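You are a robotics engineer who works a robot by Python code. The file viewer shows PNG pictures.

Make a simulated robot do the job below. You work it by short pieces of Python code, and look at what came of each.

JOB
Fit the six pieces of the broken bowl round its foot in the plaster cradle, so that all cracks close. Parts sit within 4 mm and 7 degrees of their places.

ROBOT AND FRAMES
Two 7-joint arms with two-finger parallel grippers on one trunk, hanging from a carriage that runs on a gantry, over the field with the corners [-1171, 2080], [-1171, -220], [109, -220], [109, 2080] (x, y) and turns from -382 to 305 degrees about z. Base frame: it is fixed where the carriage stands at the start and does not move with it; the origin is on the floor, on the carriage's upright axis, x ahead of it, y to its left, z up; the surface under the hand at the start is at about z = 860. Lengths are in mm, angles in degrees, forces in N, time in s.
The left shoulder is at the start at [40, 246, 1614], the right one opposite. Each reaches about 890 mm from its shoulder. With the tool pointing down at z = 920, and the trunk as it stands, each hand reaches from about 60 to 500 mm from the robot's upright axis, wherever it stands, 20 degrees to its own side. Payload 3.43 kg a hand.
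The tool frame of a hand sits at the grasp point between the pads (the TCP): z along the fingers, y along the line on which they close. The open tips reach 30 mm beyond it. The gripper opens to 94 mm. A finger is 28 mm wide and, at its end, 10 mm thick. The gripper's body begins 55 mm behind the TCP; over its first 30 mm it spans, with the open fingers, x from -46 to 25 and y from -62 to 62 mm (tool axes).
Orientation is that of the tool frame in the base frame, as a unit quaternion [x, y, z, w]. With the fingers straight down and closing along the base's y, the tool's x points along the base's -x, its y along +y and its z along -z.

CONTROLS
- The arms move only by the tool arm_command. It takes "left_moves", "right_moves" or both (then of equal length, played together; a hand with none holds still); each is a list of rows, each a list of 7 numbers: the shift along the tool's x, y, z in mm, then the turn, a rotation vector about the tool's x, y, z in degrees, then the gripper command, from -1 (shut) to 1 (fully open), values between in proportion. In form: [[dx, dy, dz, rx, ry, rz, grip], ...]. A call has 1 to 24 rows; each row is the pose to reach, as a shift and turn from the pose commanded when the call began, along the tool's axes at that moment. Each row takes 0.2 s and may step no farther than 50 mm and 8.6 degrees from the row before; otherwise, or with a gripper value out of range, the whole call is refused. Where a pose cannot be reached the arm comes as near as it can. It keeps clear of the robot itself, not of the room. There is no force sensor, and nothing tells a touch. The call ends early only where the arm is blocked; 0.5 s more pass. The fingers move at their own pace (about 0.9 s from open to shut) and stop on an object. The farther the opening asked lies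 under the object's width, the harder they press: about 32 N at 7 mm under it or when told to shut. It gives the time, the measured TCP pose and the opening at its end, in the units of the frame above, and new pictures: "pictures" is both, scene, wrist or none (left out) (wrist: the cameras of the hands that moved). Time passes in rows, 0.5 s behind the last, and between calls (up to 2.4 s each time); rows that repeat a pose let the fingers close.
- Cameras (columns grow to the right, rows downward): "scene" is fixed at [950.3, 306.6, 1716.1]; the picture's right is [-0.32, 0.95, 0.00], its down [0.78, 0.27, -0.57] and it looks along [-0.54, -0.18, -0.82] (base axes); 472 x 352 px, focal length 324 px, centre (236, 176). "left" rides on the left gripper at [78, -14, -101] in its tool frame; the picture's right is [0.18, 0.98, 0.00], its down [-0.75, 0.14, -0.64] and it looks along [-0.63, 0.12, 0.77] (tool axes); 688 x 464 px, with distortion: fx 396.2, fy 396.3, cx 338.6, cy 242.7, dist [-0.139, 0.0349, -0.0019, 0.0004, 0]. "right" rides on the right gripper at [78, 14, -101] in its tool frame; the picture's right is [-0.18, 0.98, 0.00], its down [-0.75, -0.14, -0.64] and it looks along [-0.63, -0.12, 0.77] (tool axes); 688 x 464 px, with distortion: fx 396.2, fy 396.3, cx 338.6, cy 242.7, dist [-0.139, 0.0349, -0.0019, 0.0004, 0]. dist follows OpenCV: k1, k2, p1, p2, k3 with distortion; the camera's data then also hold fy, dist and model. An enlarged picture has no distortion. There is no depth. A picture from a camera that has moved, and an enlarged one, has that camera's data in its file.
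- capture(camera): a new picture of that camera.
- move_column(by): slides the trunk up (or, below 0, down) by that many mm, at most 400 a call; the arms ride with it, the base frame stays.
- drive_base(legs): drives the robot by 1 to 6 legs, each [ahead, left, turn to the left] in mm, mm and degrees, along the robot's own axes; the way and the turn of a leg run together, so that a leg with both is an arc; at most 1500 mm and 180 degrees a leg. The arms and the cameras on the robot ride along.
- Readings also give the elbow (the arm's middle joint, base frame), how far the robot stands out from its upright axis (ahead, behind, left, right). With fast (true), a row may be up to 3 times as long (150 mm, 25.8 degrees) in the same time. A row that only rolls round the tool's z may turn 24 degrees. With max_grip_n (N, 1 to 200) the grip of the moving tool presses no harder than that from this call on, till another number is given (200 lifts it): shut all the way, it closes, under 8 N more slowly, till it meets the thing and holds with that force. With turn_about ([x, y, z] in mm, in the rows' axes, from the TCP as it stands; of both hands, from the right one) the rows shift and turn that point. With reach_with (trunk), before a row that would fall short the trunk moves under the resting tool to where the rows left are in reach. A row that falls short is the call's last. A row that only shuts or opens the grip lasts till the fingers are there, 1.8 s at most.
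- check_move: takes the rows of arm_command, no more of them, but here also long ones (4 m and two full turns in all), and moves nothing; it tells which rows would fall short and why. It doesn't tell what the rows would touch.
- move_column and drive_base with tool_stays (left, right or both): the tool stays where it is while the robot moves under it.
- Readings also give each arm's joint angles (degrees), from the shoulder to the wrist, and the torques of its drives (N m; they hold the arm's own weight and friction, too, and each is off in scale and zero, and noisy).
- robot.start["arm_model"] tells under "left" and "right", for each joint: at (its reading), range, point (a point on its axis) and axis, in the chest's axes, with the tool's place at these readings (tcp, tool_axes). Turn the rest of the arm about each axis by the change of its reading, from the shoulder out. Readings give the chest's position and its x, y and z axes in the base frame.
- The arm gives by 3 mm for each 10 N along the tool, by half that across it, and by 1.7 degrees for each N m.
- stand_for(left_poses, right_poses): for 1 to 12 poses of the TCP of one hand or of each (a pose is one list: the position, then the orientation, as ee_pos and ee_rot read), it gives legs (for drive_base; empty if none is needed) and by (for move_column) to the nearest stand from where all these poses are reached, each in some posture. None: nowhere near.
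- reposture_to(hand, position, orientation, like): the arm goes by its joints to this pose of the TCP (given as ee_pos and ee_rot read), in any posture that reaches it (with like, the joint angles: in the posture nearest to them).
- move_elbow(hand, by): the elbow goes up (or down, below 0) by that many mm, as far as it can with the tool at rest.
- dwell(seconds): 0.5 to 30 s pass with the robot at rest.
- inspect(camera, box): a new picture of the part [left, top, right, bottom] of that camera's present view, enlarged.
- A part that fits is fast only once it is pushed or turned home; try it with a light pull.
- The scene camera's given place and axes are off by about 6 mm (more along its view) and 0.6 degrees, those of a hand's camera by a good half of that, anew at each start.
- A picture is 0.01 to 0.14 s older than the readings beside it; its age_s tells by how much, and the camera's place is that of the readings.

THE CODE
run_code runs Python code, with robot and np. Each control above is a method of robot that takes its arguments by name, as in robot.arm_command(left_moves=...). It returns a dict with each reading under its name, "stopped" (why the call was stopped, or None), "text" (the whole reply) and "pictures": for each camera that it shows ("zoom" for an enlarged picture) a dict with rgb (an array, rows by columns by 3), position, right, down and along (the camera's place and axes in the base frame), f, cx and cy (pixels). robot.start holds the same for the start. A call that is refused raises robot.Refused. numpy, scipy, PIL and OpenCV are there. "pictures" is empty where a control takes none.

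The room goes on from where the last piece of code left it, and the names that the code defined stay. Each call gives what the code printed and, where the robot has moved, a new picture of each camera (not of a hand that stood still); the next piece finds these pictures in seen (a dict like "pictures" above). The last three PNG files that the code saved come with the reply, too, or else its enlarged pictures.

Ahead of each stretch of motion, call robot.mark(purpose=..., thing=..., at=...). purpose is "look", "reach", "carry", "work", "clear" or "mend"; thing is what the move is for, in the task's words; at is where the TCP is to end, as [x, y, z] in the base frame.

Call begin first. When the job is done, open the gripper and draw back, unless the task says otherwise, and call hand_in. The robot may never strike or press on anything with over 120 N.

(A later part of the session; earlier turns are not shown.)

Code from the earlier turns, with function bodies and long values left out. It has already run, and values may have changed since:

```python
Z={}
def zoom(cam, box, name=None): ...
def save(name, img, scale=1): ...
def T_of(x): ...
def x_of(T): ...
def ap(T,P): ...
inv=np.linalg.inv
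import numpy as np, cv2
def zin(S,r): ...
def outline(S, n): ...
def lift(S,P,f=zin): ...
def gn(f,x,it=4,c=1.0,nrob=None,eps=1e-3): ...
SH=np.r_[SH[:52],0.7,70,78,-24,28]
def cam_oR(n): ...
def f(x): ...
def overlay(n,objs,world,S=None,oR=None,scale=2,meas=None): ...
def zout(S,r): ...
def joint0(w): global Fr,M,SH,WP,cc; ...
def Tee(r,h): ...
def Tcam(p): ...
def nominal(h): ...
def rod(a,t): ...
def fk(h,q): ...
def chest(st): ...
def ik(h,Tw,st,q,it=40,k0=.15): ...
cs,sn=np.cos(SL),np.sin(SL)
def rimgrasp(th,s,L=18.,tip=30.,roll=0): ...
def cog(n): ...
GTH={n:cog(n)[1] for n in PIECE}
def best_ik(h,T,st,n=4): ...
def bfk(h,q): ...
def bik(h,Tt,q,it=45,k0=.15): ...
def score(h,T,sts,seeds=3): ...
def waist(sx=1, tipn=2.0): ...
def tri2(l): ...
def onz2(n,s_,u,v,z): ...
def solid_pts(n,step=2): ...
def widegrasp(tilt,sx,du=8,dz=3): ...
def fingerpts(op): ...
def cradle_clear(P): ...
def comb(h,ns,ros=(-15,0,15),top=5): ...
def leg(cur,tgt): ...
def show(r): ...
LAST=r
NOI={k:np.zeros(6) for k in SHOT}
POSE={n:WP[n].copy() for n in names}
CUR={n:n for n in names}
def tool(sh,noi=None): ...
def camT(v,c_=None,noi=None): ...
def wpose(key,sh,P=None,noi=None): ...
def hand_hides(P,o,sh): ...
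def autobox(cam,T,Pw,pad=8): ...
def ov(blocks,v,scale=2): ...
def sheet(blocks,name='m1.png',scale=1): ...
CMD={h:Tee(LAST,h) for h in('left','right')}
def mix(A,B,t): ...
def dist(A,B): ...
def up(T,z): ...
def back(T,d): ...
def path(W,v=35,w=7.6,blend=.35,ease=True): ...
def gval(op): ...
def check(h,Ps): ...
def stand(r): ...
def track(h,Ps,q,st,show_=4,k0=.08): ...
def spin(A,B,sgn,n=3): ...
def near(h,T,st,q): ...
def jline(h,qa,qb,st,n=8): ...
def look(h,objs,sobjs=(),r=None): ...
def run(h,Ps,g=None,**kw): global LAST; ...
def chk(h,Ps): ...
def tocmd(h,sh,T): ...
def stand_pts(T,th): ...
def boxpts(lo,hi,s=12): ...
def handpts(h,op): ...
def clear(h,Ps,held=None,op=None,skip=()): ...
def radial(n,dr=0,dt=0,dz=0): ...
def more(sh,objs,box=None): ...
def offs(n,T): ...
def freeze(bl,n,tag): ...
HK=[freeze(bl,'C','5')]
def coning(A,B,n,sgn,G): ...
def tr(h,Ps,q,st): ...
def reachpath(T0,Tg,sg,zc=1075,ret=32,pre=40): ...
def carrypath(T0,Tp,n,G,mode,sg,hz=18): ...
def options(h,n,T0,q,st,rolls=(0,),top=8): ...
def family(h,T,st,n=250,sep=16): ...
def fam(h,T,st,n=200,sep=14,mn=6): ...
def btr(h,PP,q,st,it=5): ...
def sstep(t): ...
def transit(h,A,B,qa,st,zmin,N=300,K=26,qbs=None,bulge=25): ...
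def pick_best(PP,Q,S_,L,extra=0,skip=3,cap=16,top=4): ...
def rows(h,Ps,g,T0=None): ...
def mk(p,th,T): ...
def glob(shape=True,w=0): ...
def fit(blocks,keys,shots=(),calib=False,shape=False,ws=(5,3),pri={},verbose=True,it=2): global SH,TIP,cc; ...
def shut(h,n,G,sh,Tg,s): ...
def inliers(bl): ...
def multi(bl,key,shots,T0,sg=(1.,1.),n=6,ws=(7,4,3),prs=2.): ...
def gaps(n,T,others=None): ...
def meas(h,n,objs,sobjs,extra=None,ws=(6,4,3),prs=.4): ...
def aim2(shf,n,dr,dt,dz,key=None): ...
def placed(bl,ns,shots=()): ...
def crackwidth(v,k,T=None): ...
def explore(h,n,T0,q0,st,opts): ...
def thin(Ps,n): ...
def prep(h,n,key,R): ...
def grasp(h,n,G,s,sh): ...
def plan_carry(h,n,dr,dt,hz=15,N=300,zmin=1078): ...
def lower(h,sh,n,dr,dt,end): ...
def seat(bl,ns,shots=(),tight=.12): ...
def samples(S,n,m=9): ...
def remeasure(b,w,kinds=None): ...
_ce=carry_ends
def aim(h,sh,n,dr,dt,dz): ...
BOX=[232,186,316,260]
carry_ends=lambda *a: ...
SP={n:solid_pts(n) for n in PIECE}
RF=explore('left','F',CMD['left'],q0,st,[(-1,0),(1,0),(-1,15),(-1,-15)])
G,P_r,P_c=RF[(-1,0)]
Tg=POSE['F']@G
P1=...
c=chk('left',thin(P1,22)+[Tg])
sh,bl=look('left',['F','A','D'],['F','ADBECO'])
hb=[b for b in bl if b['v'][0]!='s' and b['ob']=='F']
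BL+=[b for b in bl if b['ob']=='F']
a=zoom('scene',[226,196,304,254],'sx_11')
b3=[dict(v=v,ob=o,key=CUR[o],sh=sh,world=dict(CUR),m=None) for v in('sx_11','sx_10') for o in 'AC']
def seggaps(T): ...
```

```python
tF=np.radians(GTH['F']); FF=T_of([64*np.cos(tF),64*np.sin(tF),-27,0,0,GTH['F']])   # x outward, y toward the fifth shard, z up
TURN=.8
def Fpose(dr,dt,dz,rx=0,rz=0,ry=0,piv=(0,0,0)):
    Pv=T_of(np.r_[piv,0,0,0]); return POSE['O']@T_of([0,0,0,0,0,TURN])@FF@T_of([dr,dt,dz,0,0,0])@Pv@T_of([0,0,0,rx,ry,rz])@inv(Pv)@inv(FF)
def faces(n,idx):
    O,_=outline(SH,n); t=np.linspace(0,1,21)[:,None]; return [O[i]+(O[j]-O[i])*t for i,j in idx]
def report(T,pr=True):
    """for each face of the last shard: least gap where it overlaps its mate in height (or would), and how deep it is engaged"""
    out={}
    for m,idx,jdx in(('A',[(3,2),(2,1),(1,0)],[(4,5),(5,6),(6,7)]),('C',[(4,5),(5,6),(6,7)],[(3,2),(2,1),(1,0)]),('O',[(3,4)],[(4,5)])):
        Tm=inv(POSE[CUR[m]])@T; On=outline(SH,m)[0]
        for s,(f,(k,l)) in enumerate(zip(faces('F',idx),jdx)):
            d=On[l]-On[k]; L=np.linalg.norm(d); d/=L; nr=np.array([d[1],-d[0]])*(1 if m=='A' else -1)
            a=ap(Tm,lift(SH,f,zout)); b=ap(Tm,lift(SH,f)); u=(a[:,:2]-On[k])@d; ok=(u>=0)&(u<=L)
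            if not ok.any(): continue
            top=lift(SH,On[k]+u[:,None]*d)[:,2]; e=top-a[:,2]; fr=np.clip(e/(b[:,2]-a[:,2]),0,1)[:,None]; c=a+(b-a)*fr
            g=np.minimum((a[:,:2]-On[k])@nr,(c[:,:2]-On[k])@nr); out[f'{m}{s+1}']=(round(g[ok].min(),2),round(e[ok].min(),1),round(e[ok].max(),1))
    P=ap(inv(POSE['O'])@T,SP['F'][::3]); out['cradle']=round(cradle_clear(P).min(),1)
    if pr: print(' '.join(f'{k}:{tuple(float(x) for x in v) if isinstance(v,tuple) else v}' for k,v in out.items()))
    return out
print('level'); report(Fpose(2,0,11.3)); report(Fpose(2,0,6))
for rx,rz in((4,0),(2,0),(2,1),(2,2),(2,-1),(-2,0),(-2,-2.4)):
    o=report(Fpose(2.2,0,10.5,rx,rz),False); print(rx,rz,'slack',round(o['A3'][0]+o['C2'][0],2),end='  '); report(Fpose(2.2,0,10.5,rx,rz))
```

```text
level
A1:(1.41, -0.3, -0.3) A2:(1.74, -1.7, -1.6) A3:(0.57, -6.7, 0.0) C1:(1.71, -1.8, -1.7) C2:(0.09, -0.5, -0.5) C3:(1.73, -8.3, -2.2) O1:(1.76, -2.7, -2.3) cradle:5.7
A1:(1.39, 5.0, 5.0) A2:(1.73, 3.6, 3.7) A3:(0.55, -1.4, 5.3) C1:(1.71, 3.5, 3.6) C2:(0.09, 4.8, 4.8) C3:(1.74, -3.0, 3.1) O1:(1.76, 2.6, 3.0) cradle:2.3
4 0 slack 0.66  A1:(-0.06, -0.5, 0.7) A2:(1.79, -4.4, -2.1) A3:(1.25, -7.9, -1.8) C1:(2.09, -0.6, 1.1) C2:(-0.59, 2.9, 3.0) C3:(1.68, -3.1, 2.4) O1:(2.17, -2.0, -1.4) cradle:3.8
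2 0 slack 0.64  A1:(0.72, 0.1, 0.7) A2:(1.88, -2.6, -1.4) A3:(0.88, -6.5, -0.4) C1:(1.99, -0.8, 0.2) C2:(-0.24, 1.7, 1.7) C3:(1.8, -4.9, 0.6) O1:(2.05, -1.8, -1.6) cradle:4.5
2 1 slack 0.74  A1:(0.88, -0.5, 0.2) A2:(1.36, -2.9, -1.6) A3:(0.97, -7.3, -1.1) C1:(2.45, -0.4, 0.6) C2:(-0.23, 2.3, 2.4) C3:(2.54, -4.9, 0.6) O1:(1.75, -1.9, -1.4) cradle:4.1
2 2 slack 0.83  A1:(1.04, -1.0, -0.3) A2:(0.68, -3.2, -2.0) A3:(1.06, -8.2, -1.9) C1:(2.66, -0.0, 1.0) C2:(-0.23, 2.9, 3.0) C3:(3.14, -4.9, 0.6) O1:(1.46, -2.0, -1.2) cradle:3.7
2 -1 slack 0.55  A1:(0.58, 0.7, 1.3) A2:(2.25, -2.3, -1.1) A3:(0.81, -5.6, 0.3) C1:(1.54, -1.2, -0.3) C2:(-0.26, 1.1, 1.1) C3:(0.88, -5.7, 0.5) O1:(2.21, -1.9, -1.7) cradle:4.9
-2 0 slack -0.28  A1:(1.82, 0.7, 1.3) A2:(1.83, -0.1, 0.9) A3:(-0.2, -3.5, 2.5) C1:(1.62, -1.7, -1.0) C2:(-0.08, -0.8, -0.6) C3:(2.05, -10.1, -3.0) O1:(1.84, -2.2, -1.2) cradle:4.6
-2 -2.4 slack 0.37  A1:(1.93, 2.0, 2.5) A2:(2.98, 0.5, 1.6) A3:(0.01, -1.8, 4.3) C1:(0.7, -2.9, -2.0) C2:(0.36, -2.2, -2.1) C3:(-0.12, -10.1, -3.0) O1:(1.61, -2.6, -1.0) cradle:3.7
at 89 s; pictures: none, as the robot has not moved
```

```python
FACE=None
def safety(T,shift=0.):
    """3D-like clearance of each face of the last shard; shift: neighbours turned by that many degrees"""
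    global FACE
    if FACE is None:
        FACE=[]
        for m,idx,jdx in(('A',[(3,2),(2,1),(1,0)],[(4,5),(5,6),(6,7)]),('C',[(4,5),(5,6),(6,7)],[(3,2),(2,1),(1,0)]),('O',[(3,4)],[(4,5)])):
            On=outline(SH,m)[0]
            for s,(f,(k,l)) in enumerate(zip(faces('F',idx),jdx)): FACE.append((m,f'{m}{s+1}',lift(SH,f,zout),lift(SH,f),On[k],On[l]))
    out={}
    for m,nm,a0,b0,p,q in FACE:
        Tm=inv(POSE[CUR[m]])@T; d=q-p; L=np.linalg.norm(d); d=d/L; nr=np.array([d[1],-d[0]])*(1 if m=='A' else -1)
        a=ap(Tm,a0); b=ap(Tm,b0); u=(a[:,:2]-p)@d; ok=(u>=-.5)&(u<=L+.5)
        e=np.minimum(zin(SH,np.hypot(a[:,0],a[:,1])),0)-a[:,2]; fr=np.clip(e/(b[:,2]-a[:,2]),0,1)[:,None]; c=a+(b-a)*fr
        g=np.minimum((a[:,:2]-p)@nr,(c[:,:2]-p)@nr); out[nm]=float(np.maximum(g,-e*cs)[ok].min()); out[nm+'g']=float(g[ok].min()); out[nm+'e']=float(e[ok].max())
    return out
O_,_=outline(SH,'F'); PV=ap(inv(FF),(lift(SH,(O_[5]+O_[6])/2)+lift(SH,(O_[5]+O_[6])/2,zout))/2)[0]; print(PV)
def touch(dr,dz,rx,rz,gap):
    dt=0
    for _ in range(2): dt+=gap-safety(Fpose(dr,dt,dz,rx,rz,0,PV))['C2g']
    return Fpose(dr,dt,dz,rx,rz,0,PV),dt
oth=['A1','A2','C1','C3','O1']; R_=[]
for dr in(2.5,3,3.5,4):
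  for dz in(6.5,7.5,8.5,9.5):
    for rx in(3,4,5,6):
      for rz in(0,1,2,3,4):
        T1,_=touch(dr,dz,rx,rz,1.6); s1=safety(T1)
        if s1['C2e']<2.8: continue
        m=min([s1[k] for k in oth+['A3']]); cr=cradle_clear(ap(inv(POSE['O'])@T1,SP['F'][::9])).min(); sl=9
        if min(m,cr)<1: continue
        for f in(1,.75,.5,.25,0):
            T,_=touch(dr,dz,rx*f,rz*f,0); s=safety(T); m=min([m]+[s[k] for k in oth]); cr=min(cr,cradle_clear(ap(inv(POSE['O'])@T,SP['F'][::9])).min())
            if s['A3e']>-1: sl=min(sl,s['A3g'])
        R_.append((min(m,cr),dr,dz,rx,rz,m,cr,sl,s1['C2e']))
R_.sort(reverse=True); print(np.array(R_[:14]))
```

```text
[ -2.63 -34.59   6.69]
[[0.59 3.5  8.5  5.   4.   0.59 2.74 0.46 2.86]
 [0.57 4.   8.5  6.   4.   0.57 2.35 0.4  3.33]
 [0.54 4.   8.5  5.   4.   0.54 2.35 0.4  3.36]
 [0.39 3.5  8.5  6.   3.   0.39 2.74 0.46 2.85]
 [0.33 3.5  8.5  6.   4.   0.33 2.74 0.46 2.83]
 [0.29 4.   8.5  6.   3.   0.29 2.35 0.4  3.34]
 [0.05 3.   7.5  6.   4.   0.05 2.49 0.52 3.28]]
at 89 s; pictures: none, as the robot has not moved
```

```python
from scipy.optimize import minimize
SF9=SP['F'][::12]
def touch(dr,dz,rx,rz,gap,ry=0):
    dt=0
    for _ in range(2): dt+=gap-safety(Fpose(dr,dt,dz,rx,rz,ry,PV))['C2g']
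    return Fpose(dr,dt,dz,rx,rz,ry,PV),dt
def ev(x,pr=False):
    a=x[:5]; b=np.r_[x[5:7],0,0,0]; m=9; sl=9; ce=9
    for f,gap in((0,1.6),(0,0),(.25,0),(.5,0),(.7,0),(.85,0),(1,0)):
        v=a+(b-a)*f; T,dt=touch(v[0],v[1],v[2],v[3],gap,v[4]); s=safety(T); cr=cradle_clear(ap(inv(POSE['O'])@T,SF9)).min()
        m=min([m,cr]+[s[k] for k in oth]+([s['A3']] if f==0 else [])); ce=min(ce,s['C2e'])
        if s['A3e']>-1: sl=min(sl,s['A3g'])
        if pr: print(f,gap,v.round(1),round(dt,2),{k:round(s[k],1) for k in oth+['A3','A3e','C2e']},round(s['A3g'],2),round(cr,1))
    return -(min(m,1.5)+1.5*sl)+3*max(0,3-ce)+3*max(0,2.5-s['A3e'])+.01*np.abs(a[2:]).sum()
best=None
for x0 in([3.5,8,5,3,0,3.2,7],[3.5,7.5,7,1,0,3,7],[3.5,8,7,2,2,3,7]):
    r_=minimize(ev,x0,method='Nelder-Mead',options=dict(maxfev=500,initial_simplex=np.vstack([x0,x0+np.eye(7)*.8])))
    print(r_.fun,r_.x)
    if best is None or r_.fun<best.fun: best=r_
ev(best.x,True)
```

```text
-2.2803357597033758 [10.42 15.35  6.68  6.57 -1.66  2.11  7.12]
-1.5271740532887226 [3.71 8.74 3.17 3.22 1.31 2.26 8.1 ]
-1.7340050878913362 [ 5.32 10.39  3.28  3.65  2.25  3.03  7.35]
0 1.6 [10.4 15.4  6.7  6.6 -1.7] 1.88 {'A1': 2.8, 'A2': 5.0, 'C1': 9.8, 'C3': 10.3, 'O1': 5.9, 'A3': 8.7, 'A3e': -13.5, 'C2e': 3.4} -0.06 4.1
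0 0 [10.4 15.4  6.7  6.6 -1.7] 0.37 {'A1': 3.2, 'A2': 5.4, 'C1': 9.2, 'C3': 10.0, 'O1': 5.5, 'A3': 9.4, 'A3e': -14.5, 'C2e': 4.2} 1.44 3.7
0.25 0 [ 8.3 13.3  5.   4.9 -1.2] 0.26 {'A1': 1.7, 'A2': 3.3, 'C1': 7.3, 'C3': 7.9, 'O1': 4.6, 'A3': 6.3, 'A3e': -9.9, 'C2e': 4.1} 1.05 3.5
0.5 0 [ 6.3 11.2  3.3  3.3 -0.8] 0.14 {'A1': 1.5, 'A2': 2.2, 'C1': 5.5, 'C3': 5.9, 'O1': 3.7, 'A3': 3.4, 'A3e': -5.2, 'C2e': 4.0} 0.78 3.4
0.7 0 [ 4.6  9.6  2.   2.  -0.5] 0.05 {'A1': 1.5, 'A2': 1.7, 'C1': 4.0, 'C3': 4.3, 'O1': 3.0, 'A3': 1.0, 'A3e': -1.6, 'C2e': 3.9} 0.66 3.3
0.85 0 [ 3.4  8.4  1.   1.  -0.2] -0.01 {'A1': 1.5, 'A2': 1.8, 'C1': 2.9, 'C3': 3.1, 'O1': 2.4, 'A3': 0.6, 'A3e': 1.2, 'C2e': 3.8} 0.62 3.2
1 0 [2.1 7.1 0.  0.  0. ] -0.08 {'A1': 1.5, 'A2': 1.9, 'C1': 1.8, 'C3': 1.8, 'O1': 1.8, 'A3': 0.6, 'A3e': 3.9, 'C2e': 3.8} 0.63 2.9
at 89 s; pictures: none, as the robot has not moved
```

```python
XA=np.array([7.5,12.2,4.8,4.6,-1.]); XB=np.array([2.3,6.8,0,0,0]); ev(np.r_[XA,XB[:2]],True)
sh,bl=grasp('left','F',G,-1,sh)
```

```text
0 1.6 [ 7.5 12.2  4.8  4.6 -1. ] 1.76 {'A1': 0.9, 'A2': 2.4, 'C1': 7.2, 'C3': 7.4, 'O1': 4.3, 'A3': 5.0, 'A3e': -7.8, 'C2e': 3.4} -0.5 3.9
0 0 [ 7.5 12.2  4.8  4.6 -1. ] 0.23 {'A1': 1.4, 'A2': 2.9, 'C1': 6.5, 'C3': 7.1, 'O1': 3.9, 'A3': 5.7, 'A3e': -8.9, 'C2e': 4.2} 1.03 3.4
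0.25 0 [ 6.2 10.8  3.6  3.4 -0.8] 0.16 {'A1': 1.4, 'A2': 2.0, 'C1': 5.4, 'C3': 5.8, 'O1': 3.5, 'A3': 3.5, 'A3e': -5.5, 'C2e': 4.2} 0.82 3.3
0.5 0 [ 4.9  9.5  2.4  2.3 -0.5] 0.09 {'A1': 1.4, 'A2': 1.6, 'C1': 4.3, 'C3': 4.6, 'O1': 3.0, 'A3': 1.4, 'A3e': -2.2, 'C2e': 4.2} 0.68 3.1
0.7 0 [ 3.9  8.4  1.4  1.4 -0.3] 0.03 {'A1': 1.5, 'A2': 1.7, 'C1': 3.4, 'C3': 3.6, 'O1': 2.6, 'A3': 0.6, 'A3e': 0.5, 'C2e': 4.3} 0.62 3.0
0.85 0 [ 3.1  7.6  0.7  0.7 -0.2] -0.02 {'A1': 1.5, 'A2': 1.9, 'C1': 2.7, 'C3': 2.8, 'O1': 2.3, 'A3': 0.6, 'A3e': 2.5, 'C2e': 4.3} 0.6 2.8
1 0 [2.3 6.8 0.  0.  0. ] -0.07 {'A1': 1.6, 'A2': 2.0, 'C1': 1.9, 'C3': 2.0, 'O1': 2.0, 'A3': 0.6, 'A3e': 4.4, 'C2e': 4.4} 0.6 2.6
t 91.4 stopped None pos [755.5, 263.5, 965.2] err [ 1.96 -0.13  0.04  0.13  0.07 -0.07] open 6.4 q [44.7, 49.2, -118.5, 49.8, -50.0, -19.4, -43.8] chest [104.4, 15.3, 1615.4]
["left joints allow a turn about the tool's z of: [140.0, -360.0]"]
l37 cam-tool vs ee [-1.26 -0.71  0.58  0.01 -0.22 -0.02] mean vs cmd [ 1.33 -0.49  0.33  0.14 -0.04 -0.08]
78 119 114 119 119 119 119 80 l37_F/F@:52:0.39 sl37_F/F@:104:0.28
noise [-0.78  0.25  0.14  0.02 -0.06 -0.  ] shard vs plan [-0.54  0.95  0.13 -0.01 -0.09  0.63] sd [0.32 0.27 0.48 0.13 0.1  0.11] moved on stand [-0.02 -0.03  0.08 -0.49  0.09 -0.27]
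at 91 s; pictures: scene, left, m1.png
```

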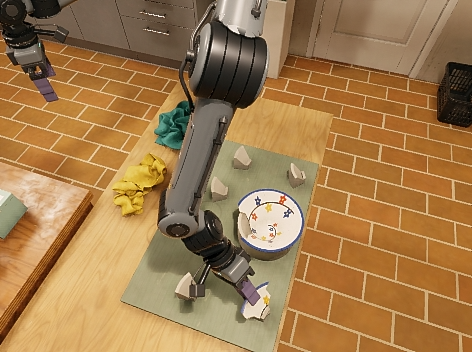

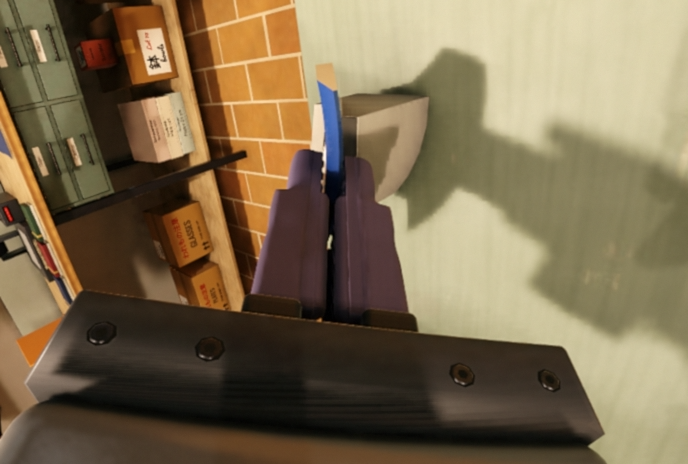

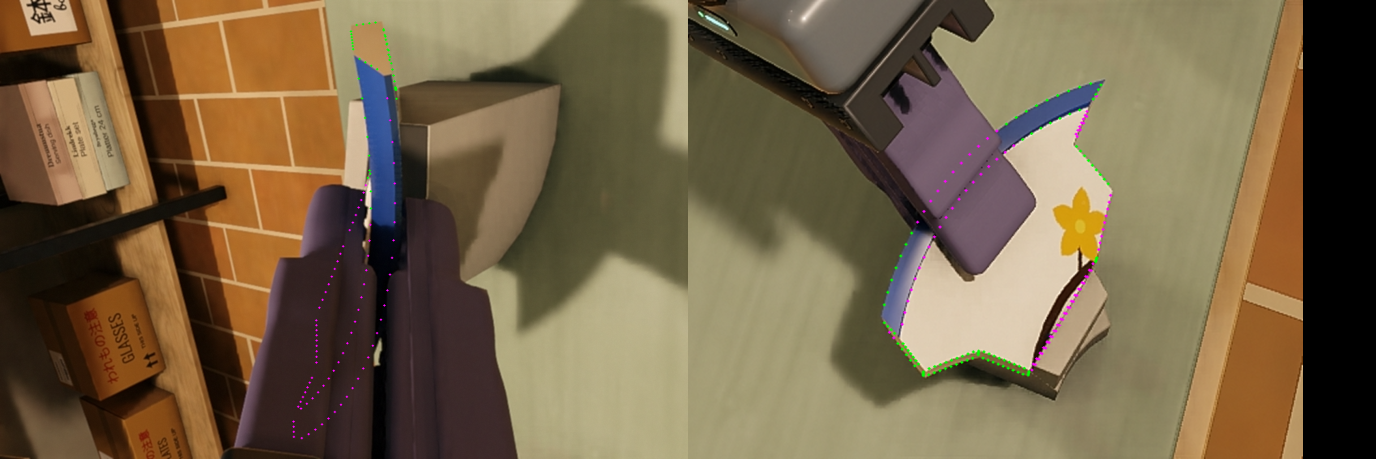

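```python
HK.append(freeze(bl,'F','37')); BL+=bl
def entry(f,gap):
    v=XA+(XB-XA)*f; return touch(v[0],v[1],v[2],v[3],gap,v[4])[0]
Gm=inv(POSE['F@']); TE=entry(0,1.7)@Gm; Thome=Fpose(0,0,0)@Gm
a_=_ce(CMD['left'],TE,'F',Gm,lift=88)[0]; b_=up(TE,62); m_=up(mix(a_,b_,.5),10)
P2=path([CMD['left'],a_,m_,b_,up(TE,24)],v=32,w=7)+[up(TE,14),up(TE,10)]
print(len(P2)); clear('left',P2,'F',7); print(chk('left',P2+[TE,entry(.5,0)@Gm,entry(1,0)@Gm,Thome,back(Thome,35)]))
Q,S_=tr('left',P2+[TE,Thome],LAST['left_joint angles'],stand(LAST)); print(np.c_[Q,S_].round()[::3])
```

```text
15
0: hand 18 standF z71 shard 8 standF | 1: hand 47 standF z101 shard 24 standF | 2: hand 76 standF z130 shard 44 standF | 3: hand 88 A z147 shard 57 standF | 4: hand 78 A z149 shard 60 A | 5: hand 70 A z152 shard 45 A | 6: hand 65 A z153 shard 35 A | 7: hand 62 A z152 shard 28 A | 8: hand 59 A z150 shard 26 A | 9: hand 59 A z148 shard 30 A | 10: hand 60 A z145 shard 38 A | 11: hand 38 A z117 shard 21 C | 12: hand 31 A z107 shard 13 C | 13: hand 27 A z97 shard 7 C | 14: hand 26 A z93 shard 4 C
every row is in reach
[[  47.   52. -119.   55.  -52.  -22.  -43.   28.]
 [  57.   62. -116.   74.  -66.  -27.  -32.   18.]
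 [  56.   60. -111.   76.  -76.  -18.  -10.    8.]
 [  54.   57. -107.   76.  -79.   -9.    9.    5.]
 [  48.   52. -105.   68.  -76.   -4.   14.    8.]
 [  46.   48. -105.   61.  -73.   -3.   11.   11.]]
at 91 s; pictures: scene
```

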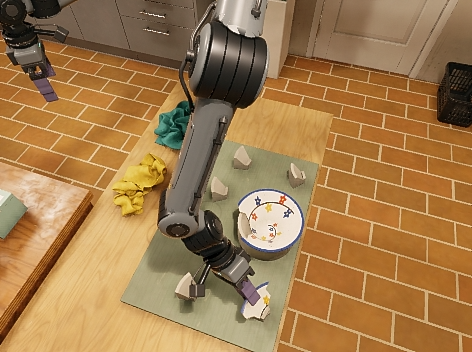

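```python
mk('carry','sixth bowl piece',Thome)
run('left',P2)
sh,bl=meas('left','F',['F','O','A','C','E','B'],['FADBECO'],prs=.6)
def state(sh):
    T=wpose('F@',sh); x=x_of(inv(FF)@inv(POSE['O']@T_of([0,0,0,0,0,TURN]))@T@FF); Pv=T_of(np.r_[PV,0,0,0]); y=x_of(inv(Pv)@T_of(x)@Pv)
    print('pose about pivot',y); report(T); return T
T=state(sh)
```

```text
t 94.7 stopped None pos [609.5, 172.8, 1004.1] err [-0.84 -0.52 -1.29  0.03 -0.12  0.26] open 6.5 q [51.0, 49.3, -112.2, 65.7, -71.7, 0.0, 14.4] chest [103.5, 14.9, 1613.6]
["left joints allow a turn about the tool's z of: [200.0, -160.0]"]
l38 cam-tool vs ee [ 0.19 -0.22 -0.09  0.02 -0.11  0.  ] mean vs cmd [-0.75 -0.63 -1.34  0.04 -0.17  0.26]
l38_F/F@:49:0.39 l38_O/O:25:0.40 l38_A/Ap:63:0.37 l38_C/Cp:21:0.10 l38_E/Ep:56:0.53 l38_B/Bp:44:0.33 sl38_FADBECO/F@:93:0.37 sl38_FADBECO/Ap:74:0.16 sl38_FADBECO/Dp:54:0.25 sl38_FADBECO/Bp:54:0.39 sl38_FADBECO/Ep:52:0.28 sl38_FADBECO/Cp:73:0.11 sl38_FADBECO/O:4:0.36
noise [ 0.6   0.03 -0.45  0.03  0.14 -0.02] slip [-0.27  0.42  0.58  0.63  0.33  0.02] 
offset [ 4.93  3.07 26.54  4.84 -0.25  5.04] {'O': 4.0, 'A': -0.13, 'C': 1.32} tool vs cmd [-0.14 -0.6  -1.78  0.07 -0.03  0.24] sd [0.06 0.06 0.12]
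pose about pivot [ 7.53  1.57 23.59  4.83 -0.28  4.24]
A1:(0.17, -14.7, -13.3) A2:(1.25, -19.6, -16.9) A3:(-0.31, -25.4, -19.0) C1:(7.07, -15.6, -13.5) C2:(1.69, -7.1, -7.0) C3:(7.51, -19.2, -14.0) O1:(4.16, -17.9, -17.5) cradle:11.3
at 95 s; pictures: scene, left, m1.png
```

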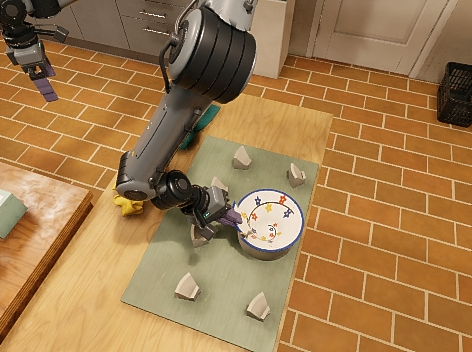

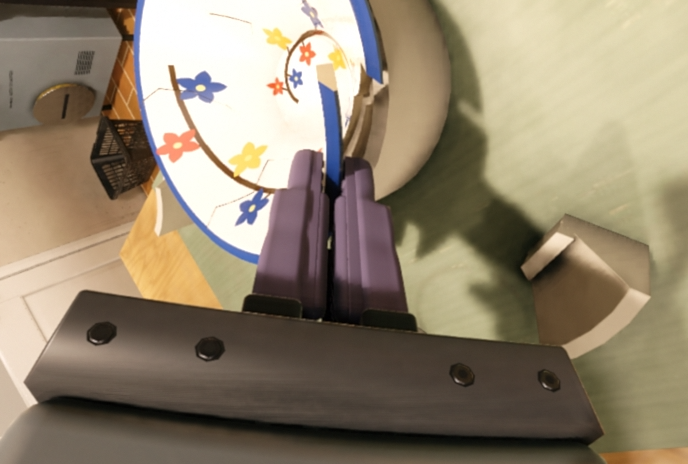

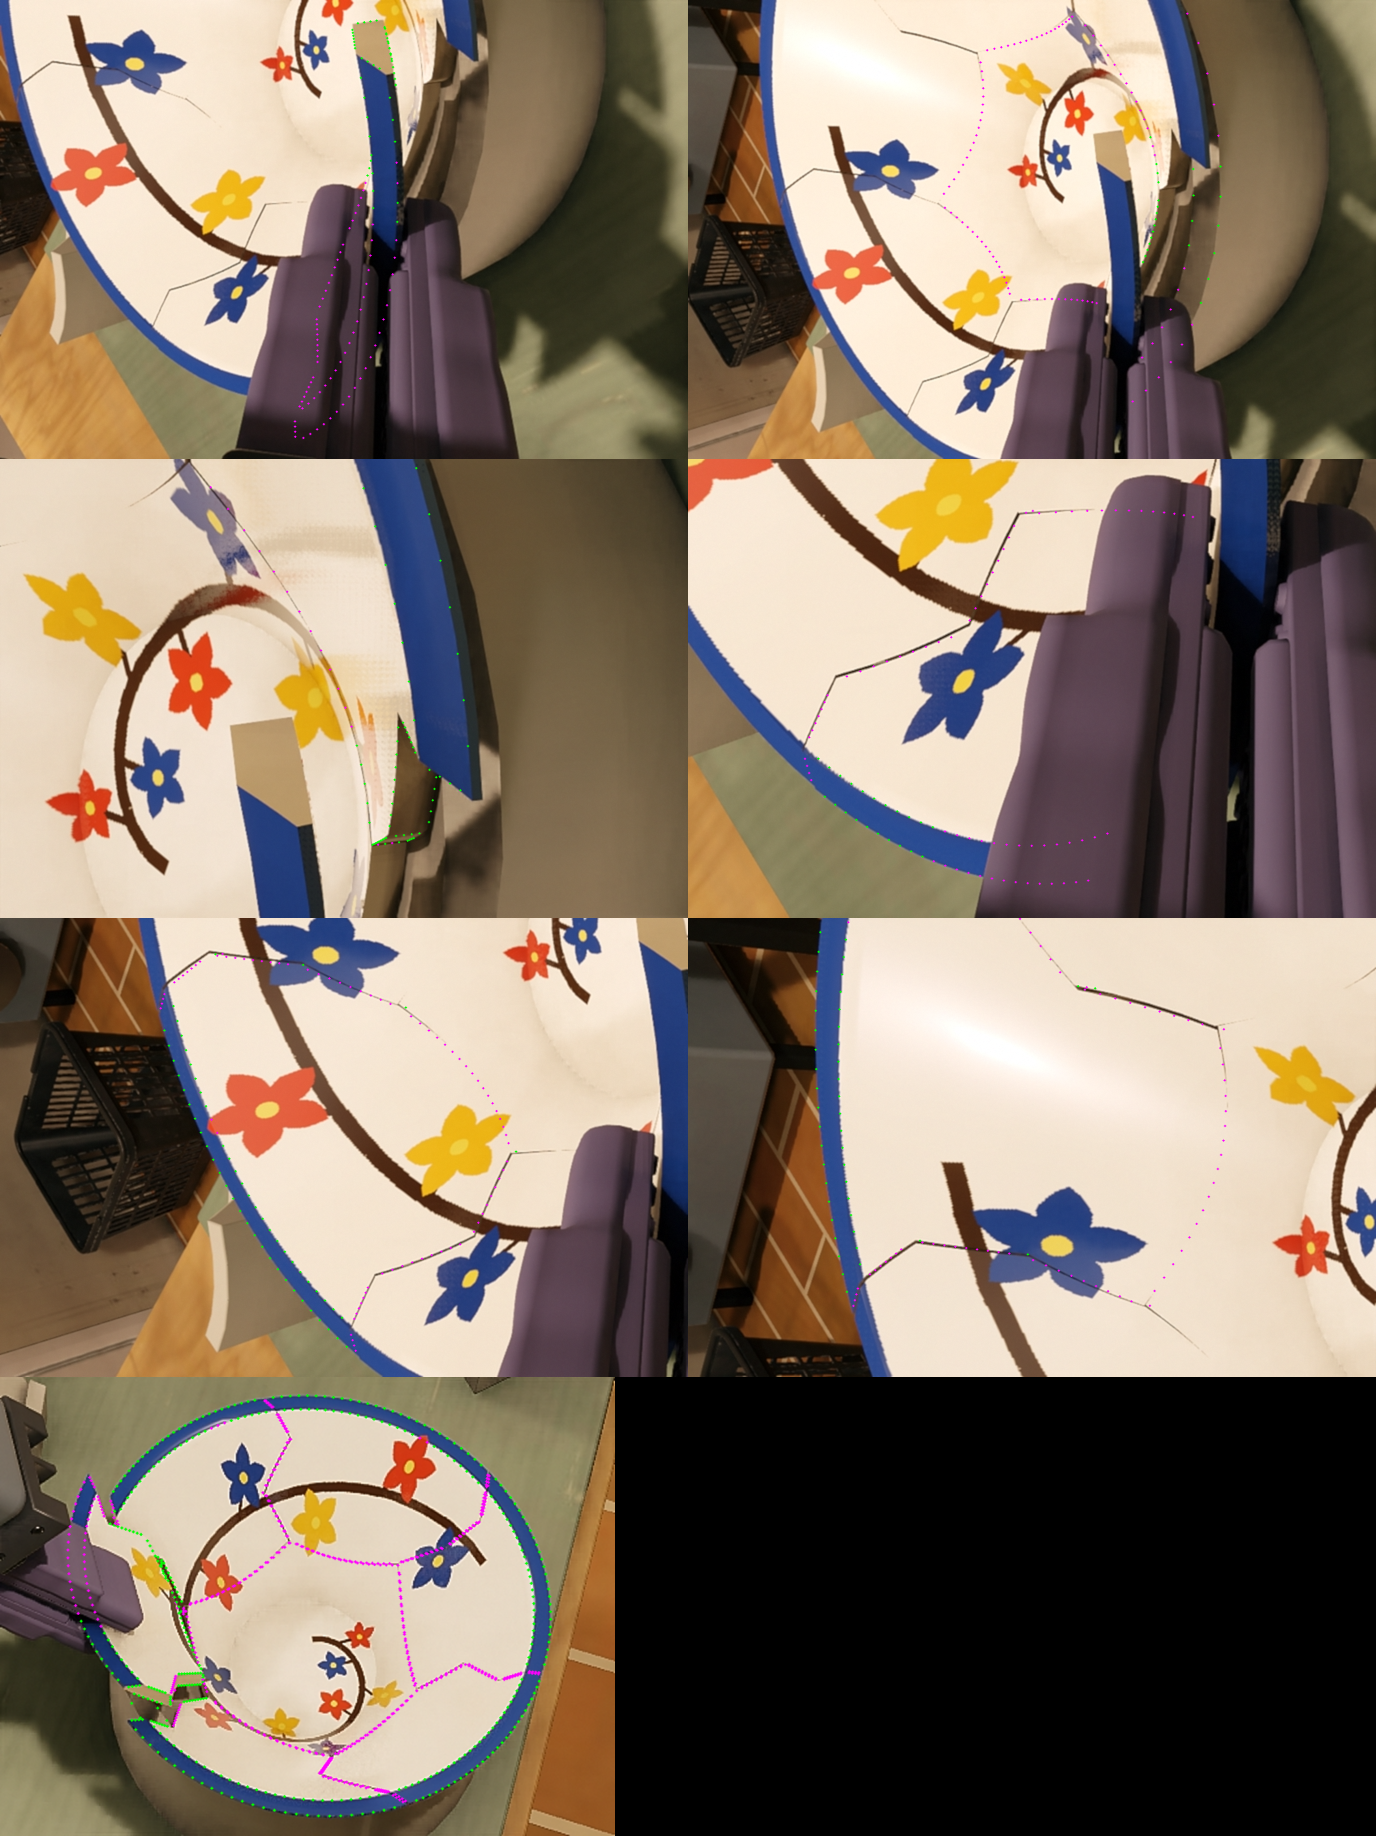

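```python
HK.append(freeze(bl,'F','38'))
def aimT(sh,T): return tocmd('left',sh,T@inv(POSE['F@']))
A=aimT(sh,entry(0,1.7)); B=aimT(sh,entry(0.04,-.1))
a=zoom('scene',[222,196,300,254],'sx_12')
run('left',[mix(CMD['left'],A,.4),mix(CMD['left'],A,.75),A,mix(A,B,.6),B])
sh,bl=meas('left','F',['F','O','A','E','B'],['FADBECO'],prs=.3); T=state(sh)
a=zoom('scene',[222,196,300,254],'sx_13'); save('m2.png',a['rgb'],3)
save('m1.png',np.abs(Z['sx_13']['rgb'].astype(int)-Z['sx_12']['rgb']).clip(0,85).astype(np.uint8)*3,2)
```

```text
t 96.0 stopped None pos [609.2, 173.6, 992.8] err [ 0.48 -0.49 -1.25  0.32 -0.23  0.04] open 6.5 q [49.6, 48.1, -112.1, 63.1, -70.1, 0.8, 13.7] chest [103.6, 14.9, 1613.6]
["left joints allow a turn about the tool's z of: [200.0, -170.0]"]
l39 cam-tool vs ee [-0.07  0.62  0.39 -0.07 -0.06  0.01] mean vs cmd [ 0.44 -0.18 -1.05  0.28 -0.26  0.04]
l39_F/F@:45:0.29 l39_O/O:6:0.81 l39_A/Ap:60:0.36 l39_E/Ep:56:0.55 l39_B/Bp:42:0.30 sl39_FADBECO/F@:90:0.50 sl39_FADBECO/Ap:73:0.19 sl39_FADBECO/Dp:54:0.18 sl39_FADBECO/Bp:54:0.34 sl39_FADBECO/Ep:52:0.26 sl39_FADBECO/Cp:78:0.16 sl39_FADBECO/O:1:1.29
noise [ 0.43 -0.22 -0.34 -0.09  0.1  -0.09] slip [-0.05 -0.05  0.11 -0.08  0.15  0.03] 
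offset [ 4.36  2.64 14.43  4.79 -0.89  5.4 ] {'O': 3.5, 'A': 0.24, 'C': 0.92} tool vs cmd [ 0.87 -0.39 -1.4   0.19 -0.16 -0.05] sd [0.08 0.06 0.16]
pose about pivot [ 7.11  1.15 11.5   4.78 -0.92  4.6 ]
A1:(0.36, -3.4, -1.6) A2:(0.52, -8.1, -5.3) A3:(0.13, -14.3, -7.8) C1:(6.67, -3.1, -1.0) C2:(0.9, 4.7, 4.8) C3:(7.02, -7.3, -1.8) O1:(3.77, -5.7, -4.9) cradle:3.2
at 96 s; pictures: scene, left, m2.png, m1.png
```

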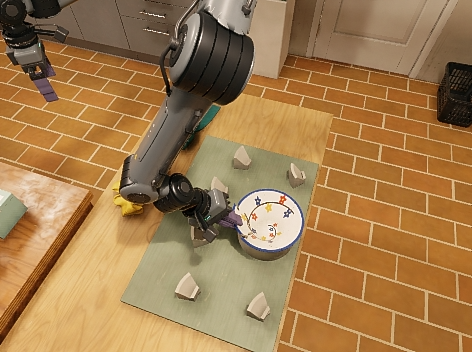

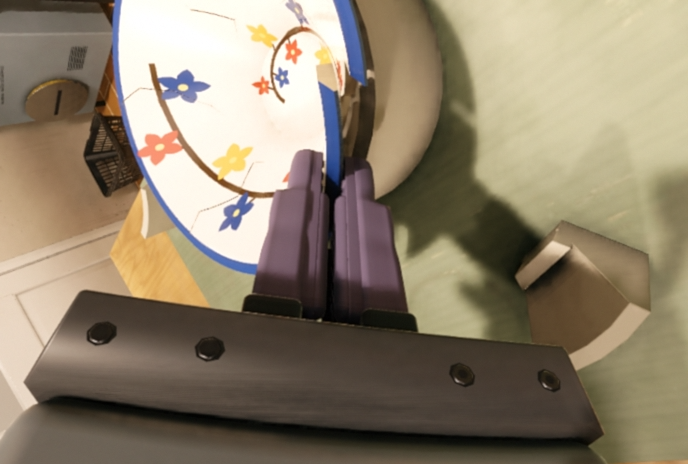

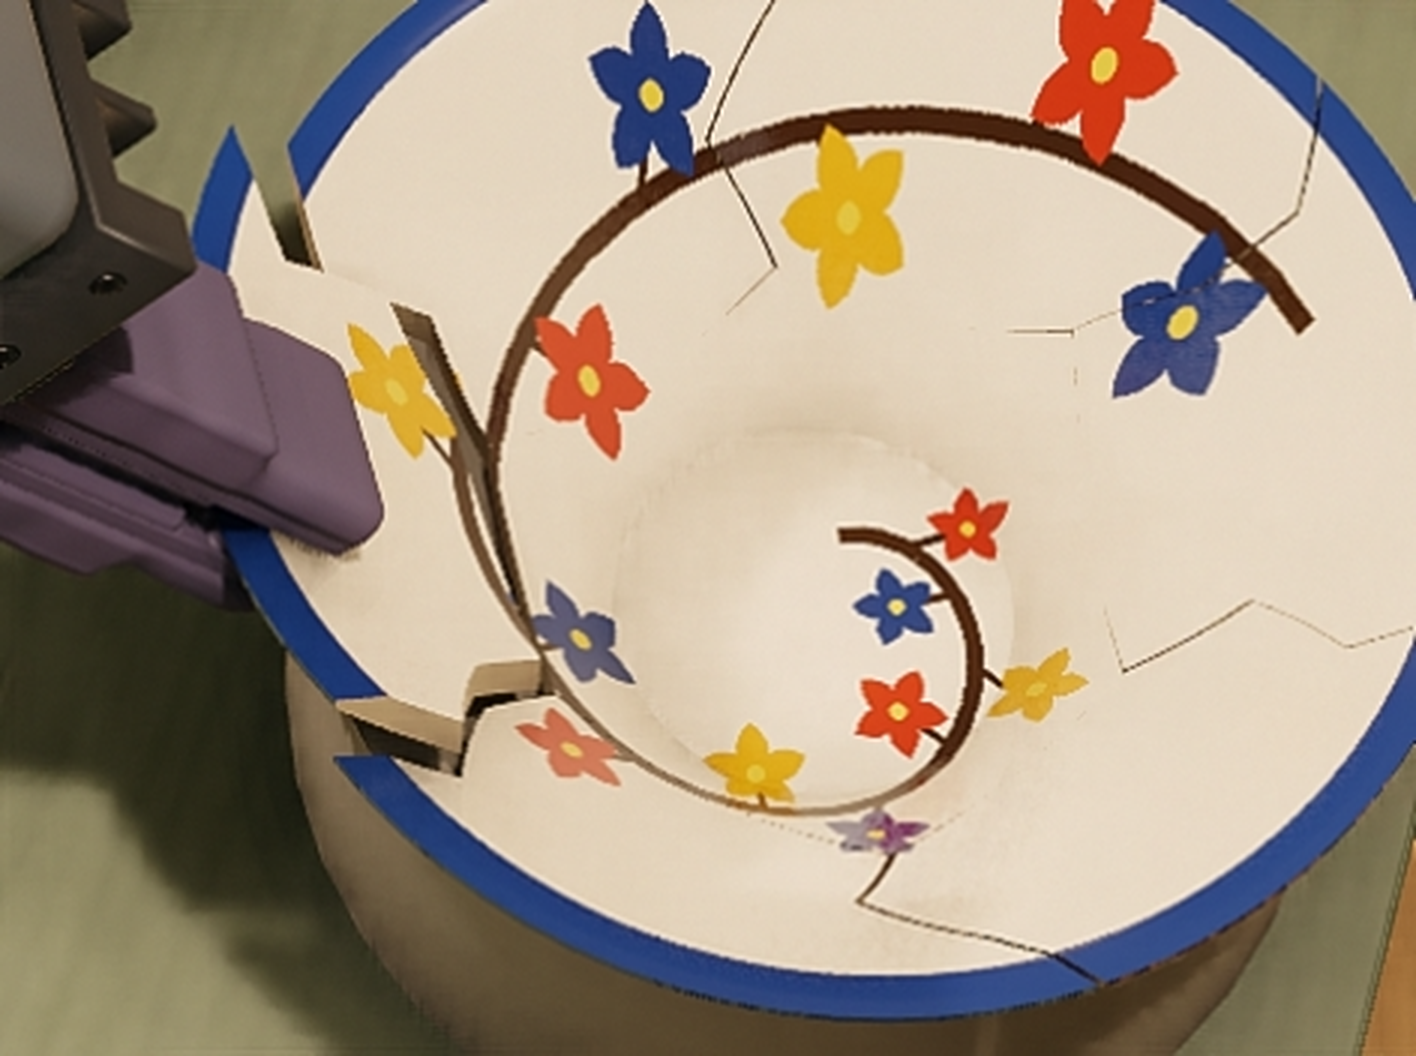

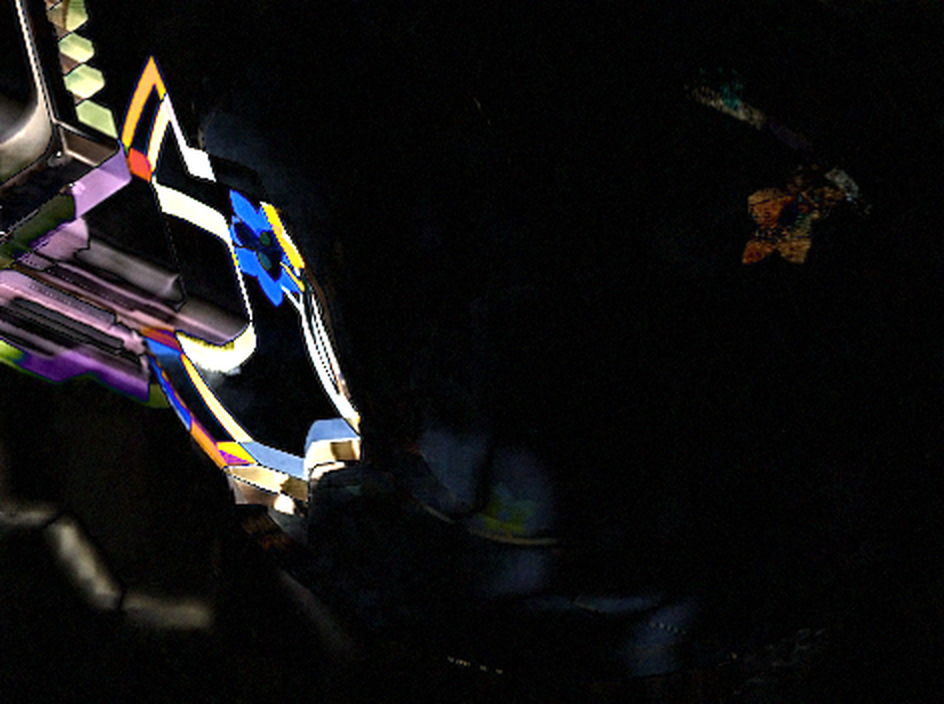

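```python
state(sh)
print(CMD['left'])
```

```text
pose about pivot [ 7.11  1.15 11.5   4.78 -0.92  4.6 ]
A1:(0.36, -3.4, -1.6) A2:(0.52, -8.1, -5.3) A3:(0.13, -14.3, -7.8) C1:(6.67, -3.1, -1.0) C2:(0.9, 4.7, 4.8) C3:(7.02, -7.3, -1.8) O1:(3.77, -5.7, -4.9) cradle:3.2
[[  0.84   0.46  -0.27 608.68]
 [  0.53  -0.64   0.56 173.74]
 [  0.09  -0.62  -0.78 991.48]
 [  0.     0.     0.     1.  ]]
at 96 s; pictures: none, as the robot has not moved
```

```python
print(XA,XB,PV)
for f in [0,.1,.2,.3,.4,.5,.6,.7,.8,.9,1]:
    T=entry(f,0.0); print(f, end=' '); report(T)
r=robot.capture(camera='left'); 
from PIL import Image
Image.fromarray(r['pictures']['left']['rgb']).resize((1376,928),Image.LANCZOS).save('cur.png')
```

```text
[ 7.5 12.2  4.8  4.6 -1. ] [2.3 6.8 0.  0.  0. ] [ -2.63 -34.59   6.69]
0 A1:(1.35, -4.3, -2.5) A2:(1.15, -9.7, -6.6) A3:(1.03, -15.0, -8.1) C1:(6.66, -2.8, -0.8) C2:(-0.01, 4.4, 4.5) C3:(7.18, -7.3, -1.9) O1:(3.93, -6.7, -5.1) cradle:3.1
0.1 A1:(1.35, -3.4, -1.7) A2:(1.22, -8.4, -5.6) A3:(0.94, -13.8, -6.8) C1:(6.2, -2.2, -0.4) C2:(-0.01, 4.4, 4.5) C3:(6.67, -6.8, -1.5) O1:(3.75, -5.8, -4.4) cradle:3.0
0.2 A1:(1.35, -2.6, -1.0) A2:(1.3, -7.1, -4.6) A3:(0.86, -11.8, -5.5) C1:(5.74, -1.7, -0.0) C2:(-0.01, 4.4, 4.4) C3:(6.17, -6.4, -1.0) O1:(3.57, -4.9, -3.7) cradle:3.0
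0.3 A1:(1.36, -1.7, -0.3) A2:(1.38, -5.8, -3.7) A3:(0.79, -10.6, -4.3) C1:(5.28, -1.1, 0.4) C2:(-0.01, 4.3, 4.4) C3:(5.66, -6.0, -0.6) O1:(3.39, -4.0, -3.0) cradle:2.9
0.4 A1:(1.38, -0.8, 0.4) A2:(1.46, -4.5, -2.7) A3:(0.73, -9.4, -3.0) C1:(4.82, -0.5, 0.8) C2:(-0.01, 4.3, 4.4) C3:(5.15, -5.6, -0.2) O1:(3.21, -3.1, -2.3) cradle:2.9
0.5 A1:(1.41, 0.1, 1.1) A2:(1.55, -3.3, -1.7) A3:(0.68, -8.2, -1.7) C1:(4.36, 0.1, 1.2) C2:(-0.0, 4.3, 4.4) C3:(4.64, -5.9, 0.2) O1:(3.02, -2.3, -1.6) cradle:2.9
0.6 A1:(1.43, 1.0, 1.8) A2:(1.64, -2.0, -0.8) A3:(0.64, -7.0, -0.4) C1:(3.88, 0.6, 1.6) C2:(-0.0, 4.3, 4.4) C3:(4.13, -5.5, 0.7) O1:(2.83, -1.4, -0.9) cradle:2.9
0.7 A1:(1.47, 1.9, 2.5) A2:(1.73, -0.8, 0.2) A3:(0.62, -5.8, 0.9) C1:(3.4, 1.2, 1.9) C2:(-0.0, 4.3, 4.3) C3:(3.61, -5.0, 1.1) O1:(2.64, -0.5, -0.2) cradle:2.9
0.8 A1:(1.51, 2.7, 3.2) A2:(1.83, 0.4, 1.1) A3:(0.6, -3.7, 2.2) C1:(2.93, 1.8, 2.3) C2:(0.0, 4.3, 4.3) C3:(3.1, -4.6, 1.5) O1:(2.45, 0.4, 0.5) cradle:2.8
0.9 A1:(1.56, 3.6, 3.8) A2:(1.93, 1.7, 2.0) A3:(0.6, -2.5, 3.5) C1:(2.45, 2.3, 2.7) C2:(0.0, 4.3, 4.3) C3:(2.59, -4.2, 1.9) O1:(2.25, 1.2, 1.3) cradle:2.8
1 A1:(1.62, 4.5, 4.5) A2:(2.03, 2.9, 3.0) A3:(0.6, -1.3, 4.8) C1:(1.95, 2.9, 3.0) C2:(0.0, 4.3, 4.4) C3:(2.03, -3.8, 2.4) O1:(2.06, 1.9, 2.2) cradle:2.6
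at 96 s; pictures: cur.png
```

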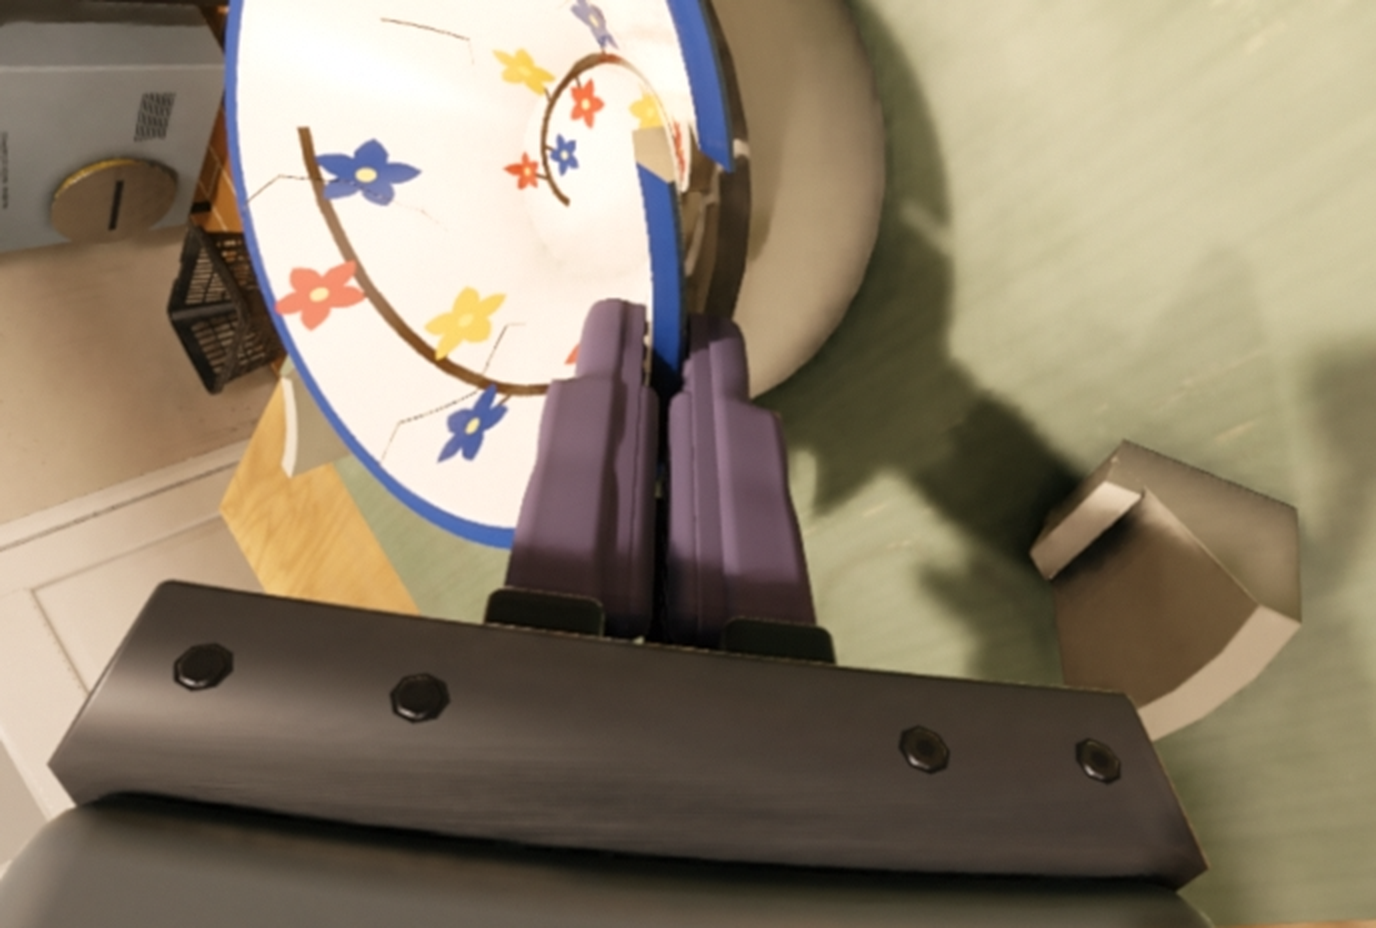

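```python
HK.append(freeze(bl,'F','39'))
W=[CMD['left'],aimT(sh,entry(0.1,-0.3)),aimT(sh,entry(0.35,-0.3))]
print([x_of(inv(CMD['left'])@w).round(2) for w in W])
mk('carry','sixth bowl piece',W[-1])
run('left',[W[1],mix(W[1],W[2],.5),W[2]])
sh,bl=meas('left','F',['F','O','A','E','B'],['FADBECO'],prs=.3); state(sh)
```

```text
[array([ 0.,  0.,  0., -0., -0., -0.]), array([-1.22,  0.06, -0.01,  0.03, -0.07,  0.64]), array([-1.35,  1.09,  2.  ,  0.29, -0.26,  2.29])]
t 97.1 stopped None pos [608.9, 173.7, 988.6] err [ 1.29  0.76  0.16  0.05 -0.13  0.1 ] open 6.5 q [49.4, 47.4, -112.6, 62.2, -69.8, 1.3, 11.2] chest [103.5, 14.9, 1613.6]
["left joints allow a turn about the tool's z of: [190.0, -170.0]"]
l40 cam-tool vs ee [-0.27 -1.24 -0.35  0.04  0.09  0.05] mean vs cmd [ 1.16  0.14 -0.01  0.07 -0.09  0.13]
l40_F/F@:55:0.27 l40_O/O:1:0.47 l40_A/Ap:43:0.33 l40_E/Ep:56:0.53 l40_B/Bp:44:0.24 sl40_FADBECO/F@:84:0.45 sl40_FADBECO/Ap:73:0.20 sl40_FADBECO/Dp:54:0.23 sl40_FADBECO/Bp:54:0.30 sl40_FADBECO/Ep:52:0.28 sl40_FADBECO/Cp:77:0.29 sl40_FADBECO/O:1:2.78
noise [-0.3  -0.3  -0.59  0.06  0.16 -0.05] slip [-0.15 -0.09  0.05 -0.28  0.2   0.06] 
offset [ 3.72  1.47 11.29  3.37 -0.92  3.36] {'O': 3.24, 'A': 1.01, 'C': -0.04} tool vs cmd [ 0.86 -0.16 -0.6   0.14  0.08  0.08] sd [0.08 0.06 0.18]
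pose about pivot [ 5.19  0.11  9.22  3.36 -0.95  2.56]
A1:(1.22, -0.2, 1.3) A2:(1.5, -4.4, -2.2) A3:(0.78, -9.3, -2.8) C1:(4.92, 0.0, 1.5) C2:(-0.06, 4.9, 5.1) C3:(4.9, -4.7, 0.7) O1:(3.39, -2.5, -1.7) cradle:2.5
at 97 s; pictures: scene, left, m1.png
```

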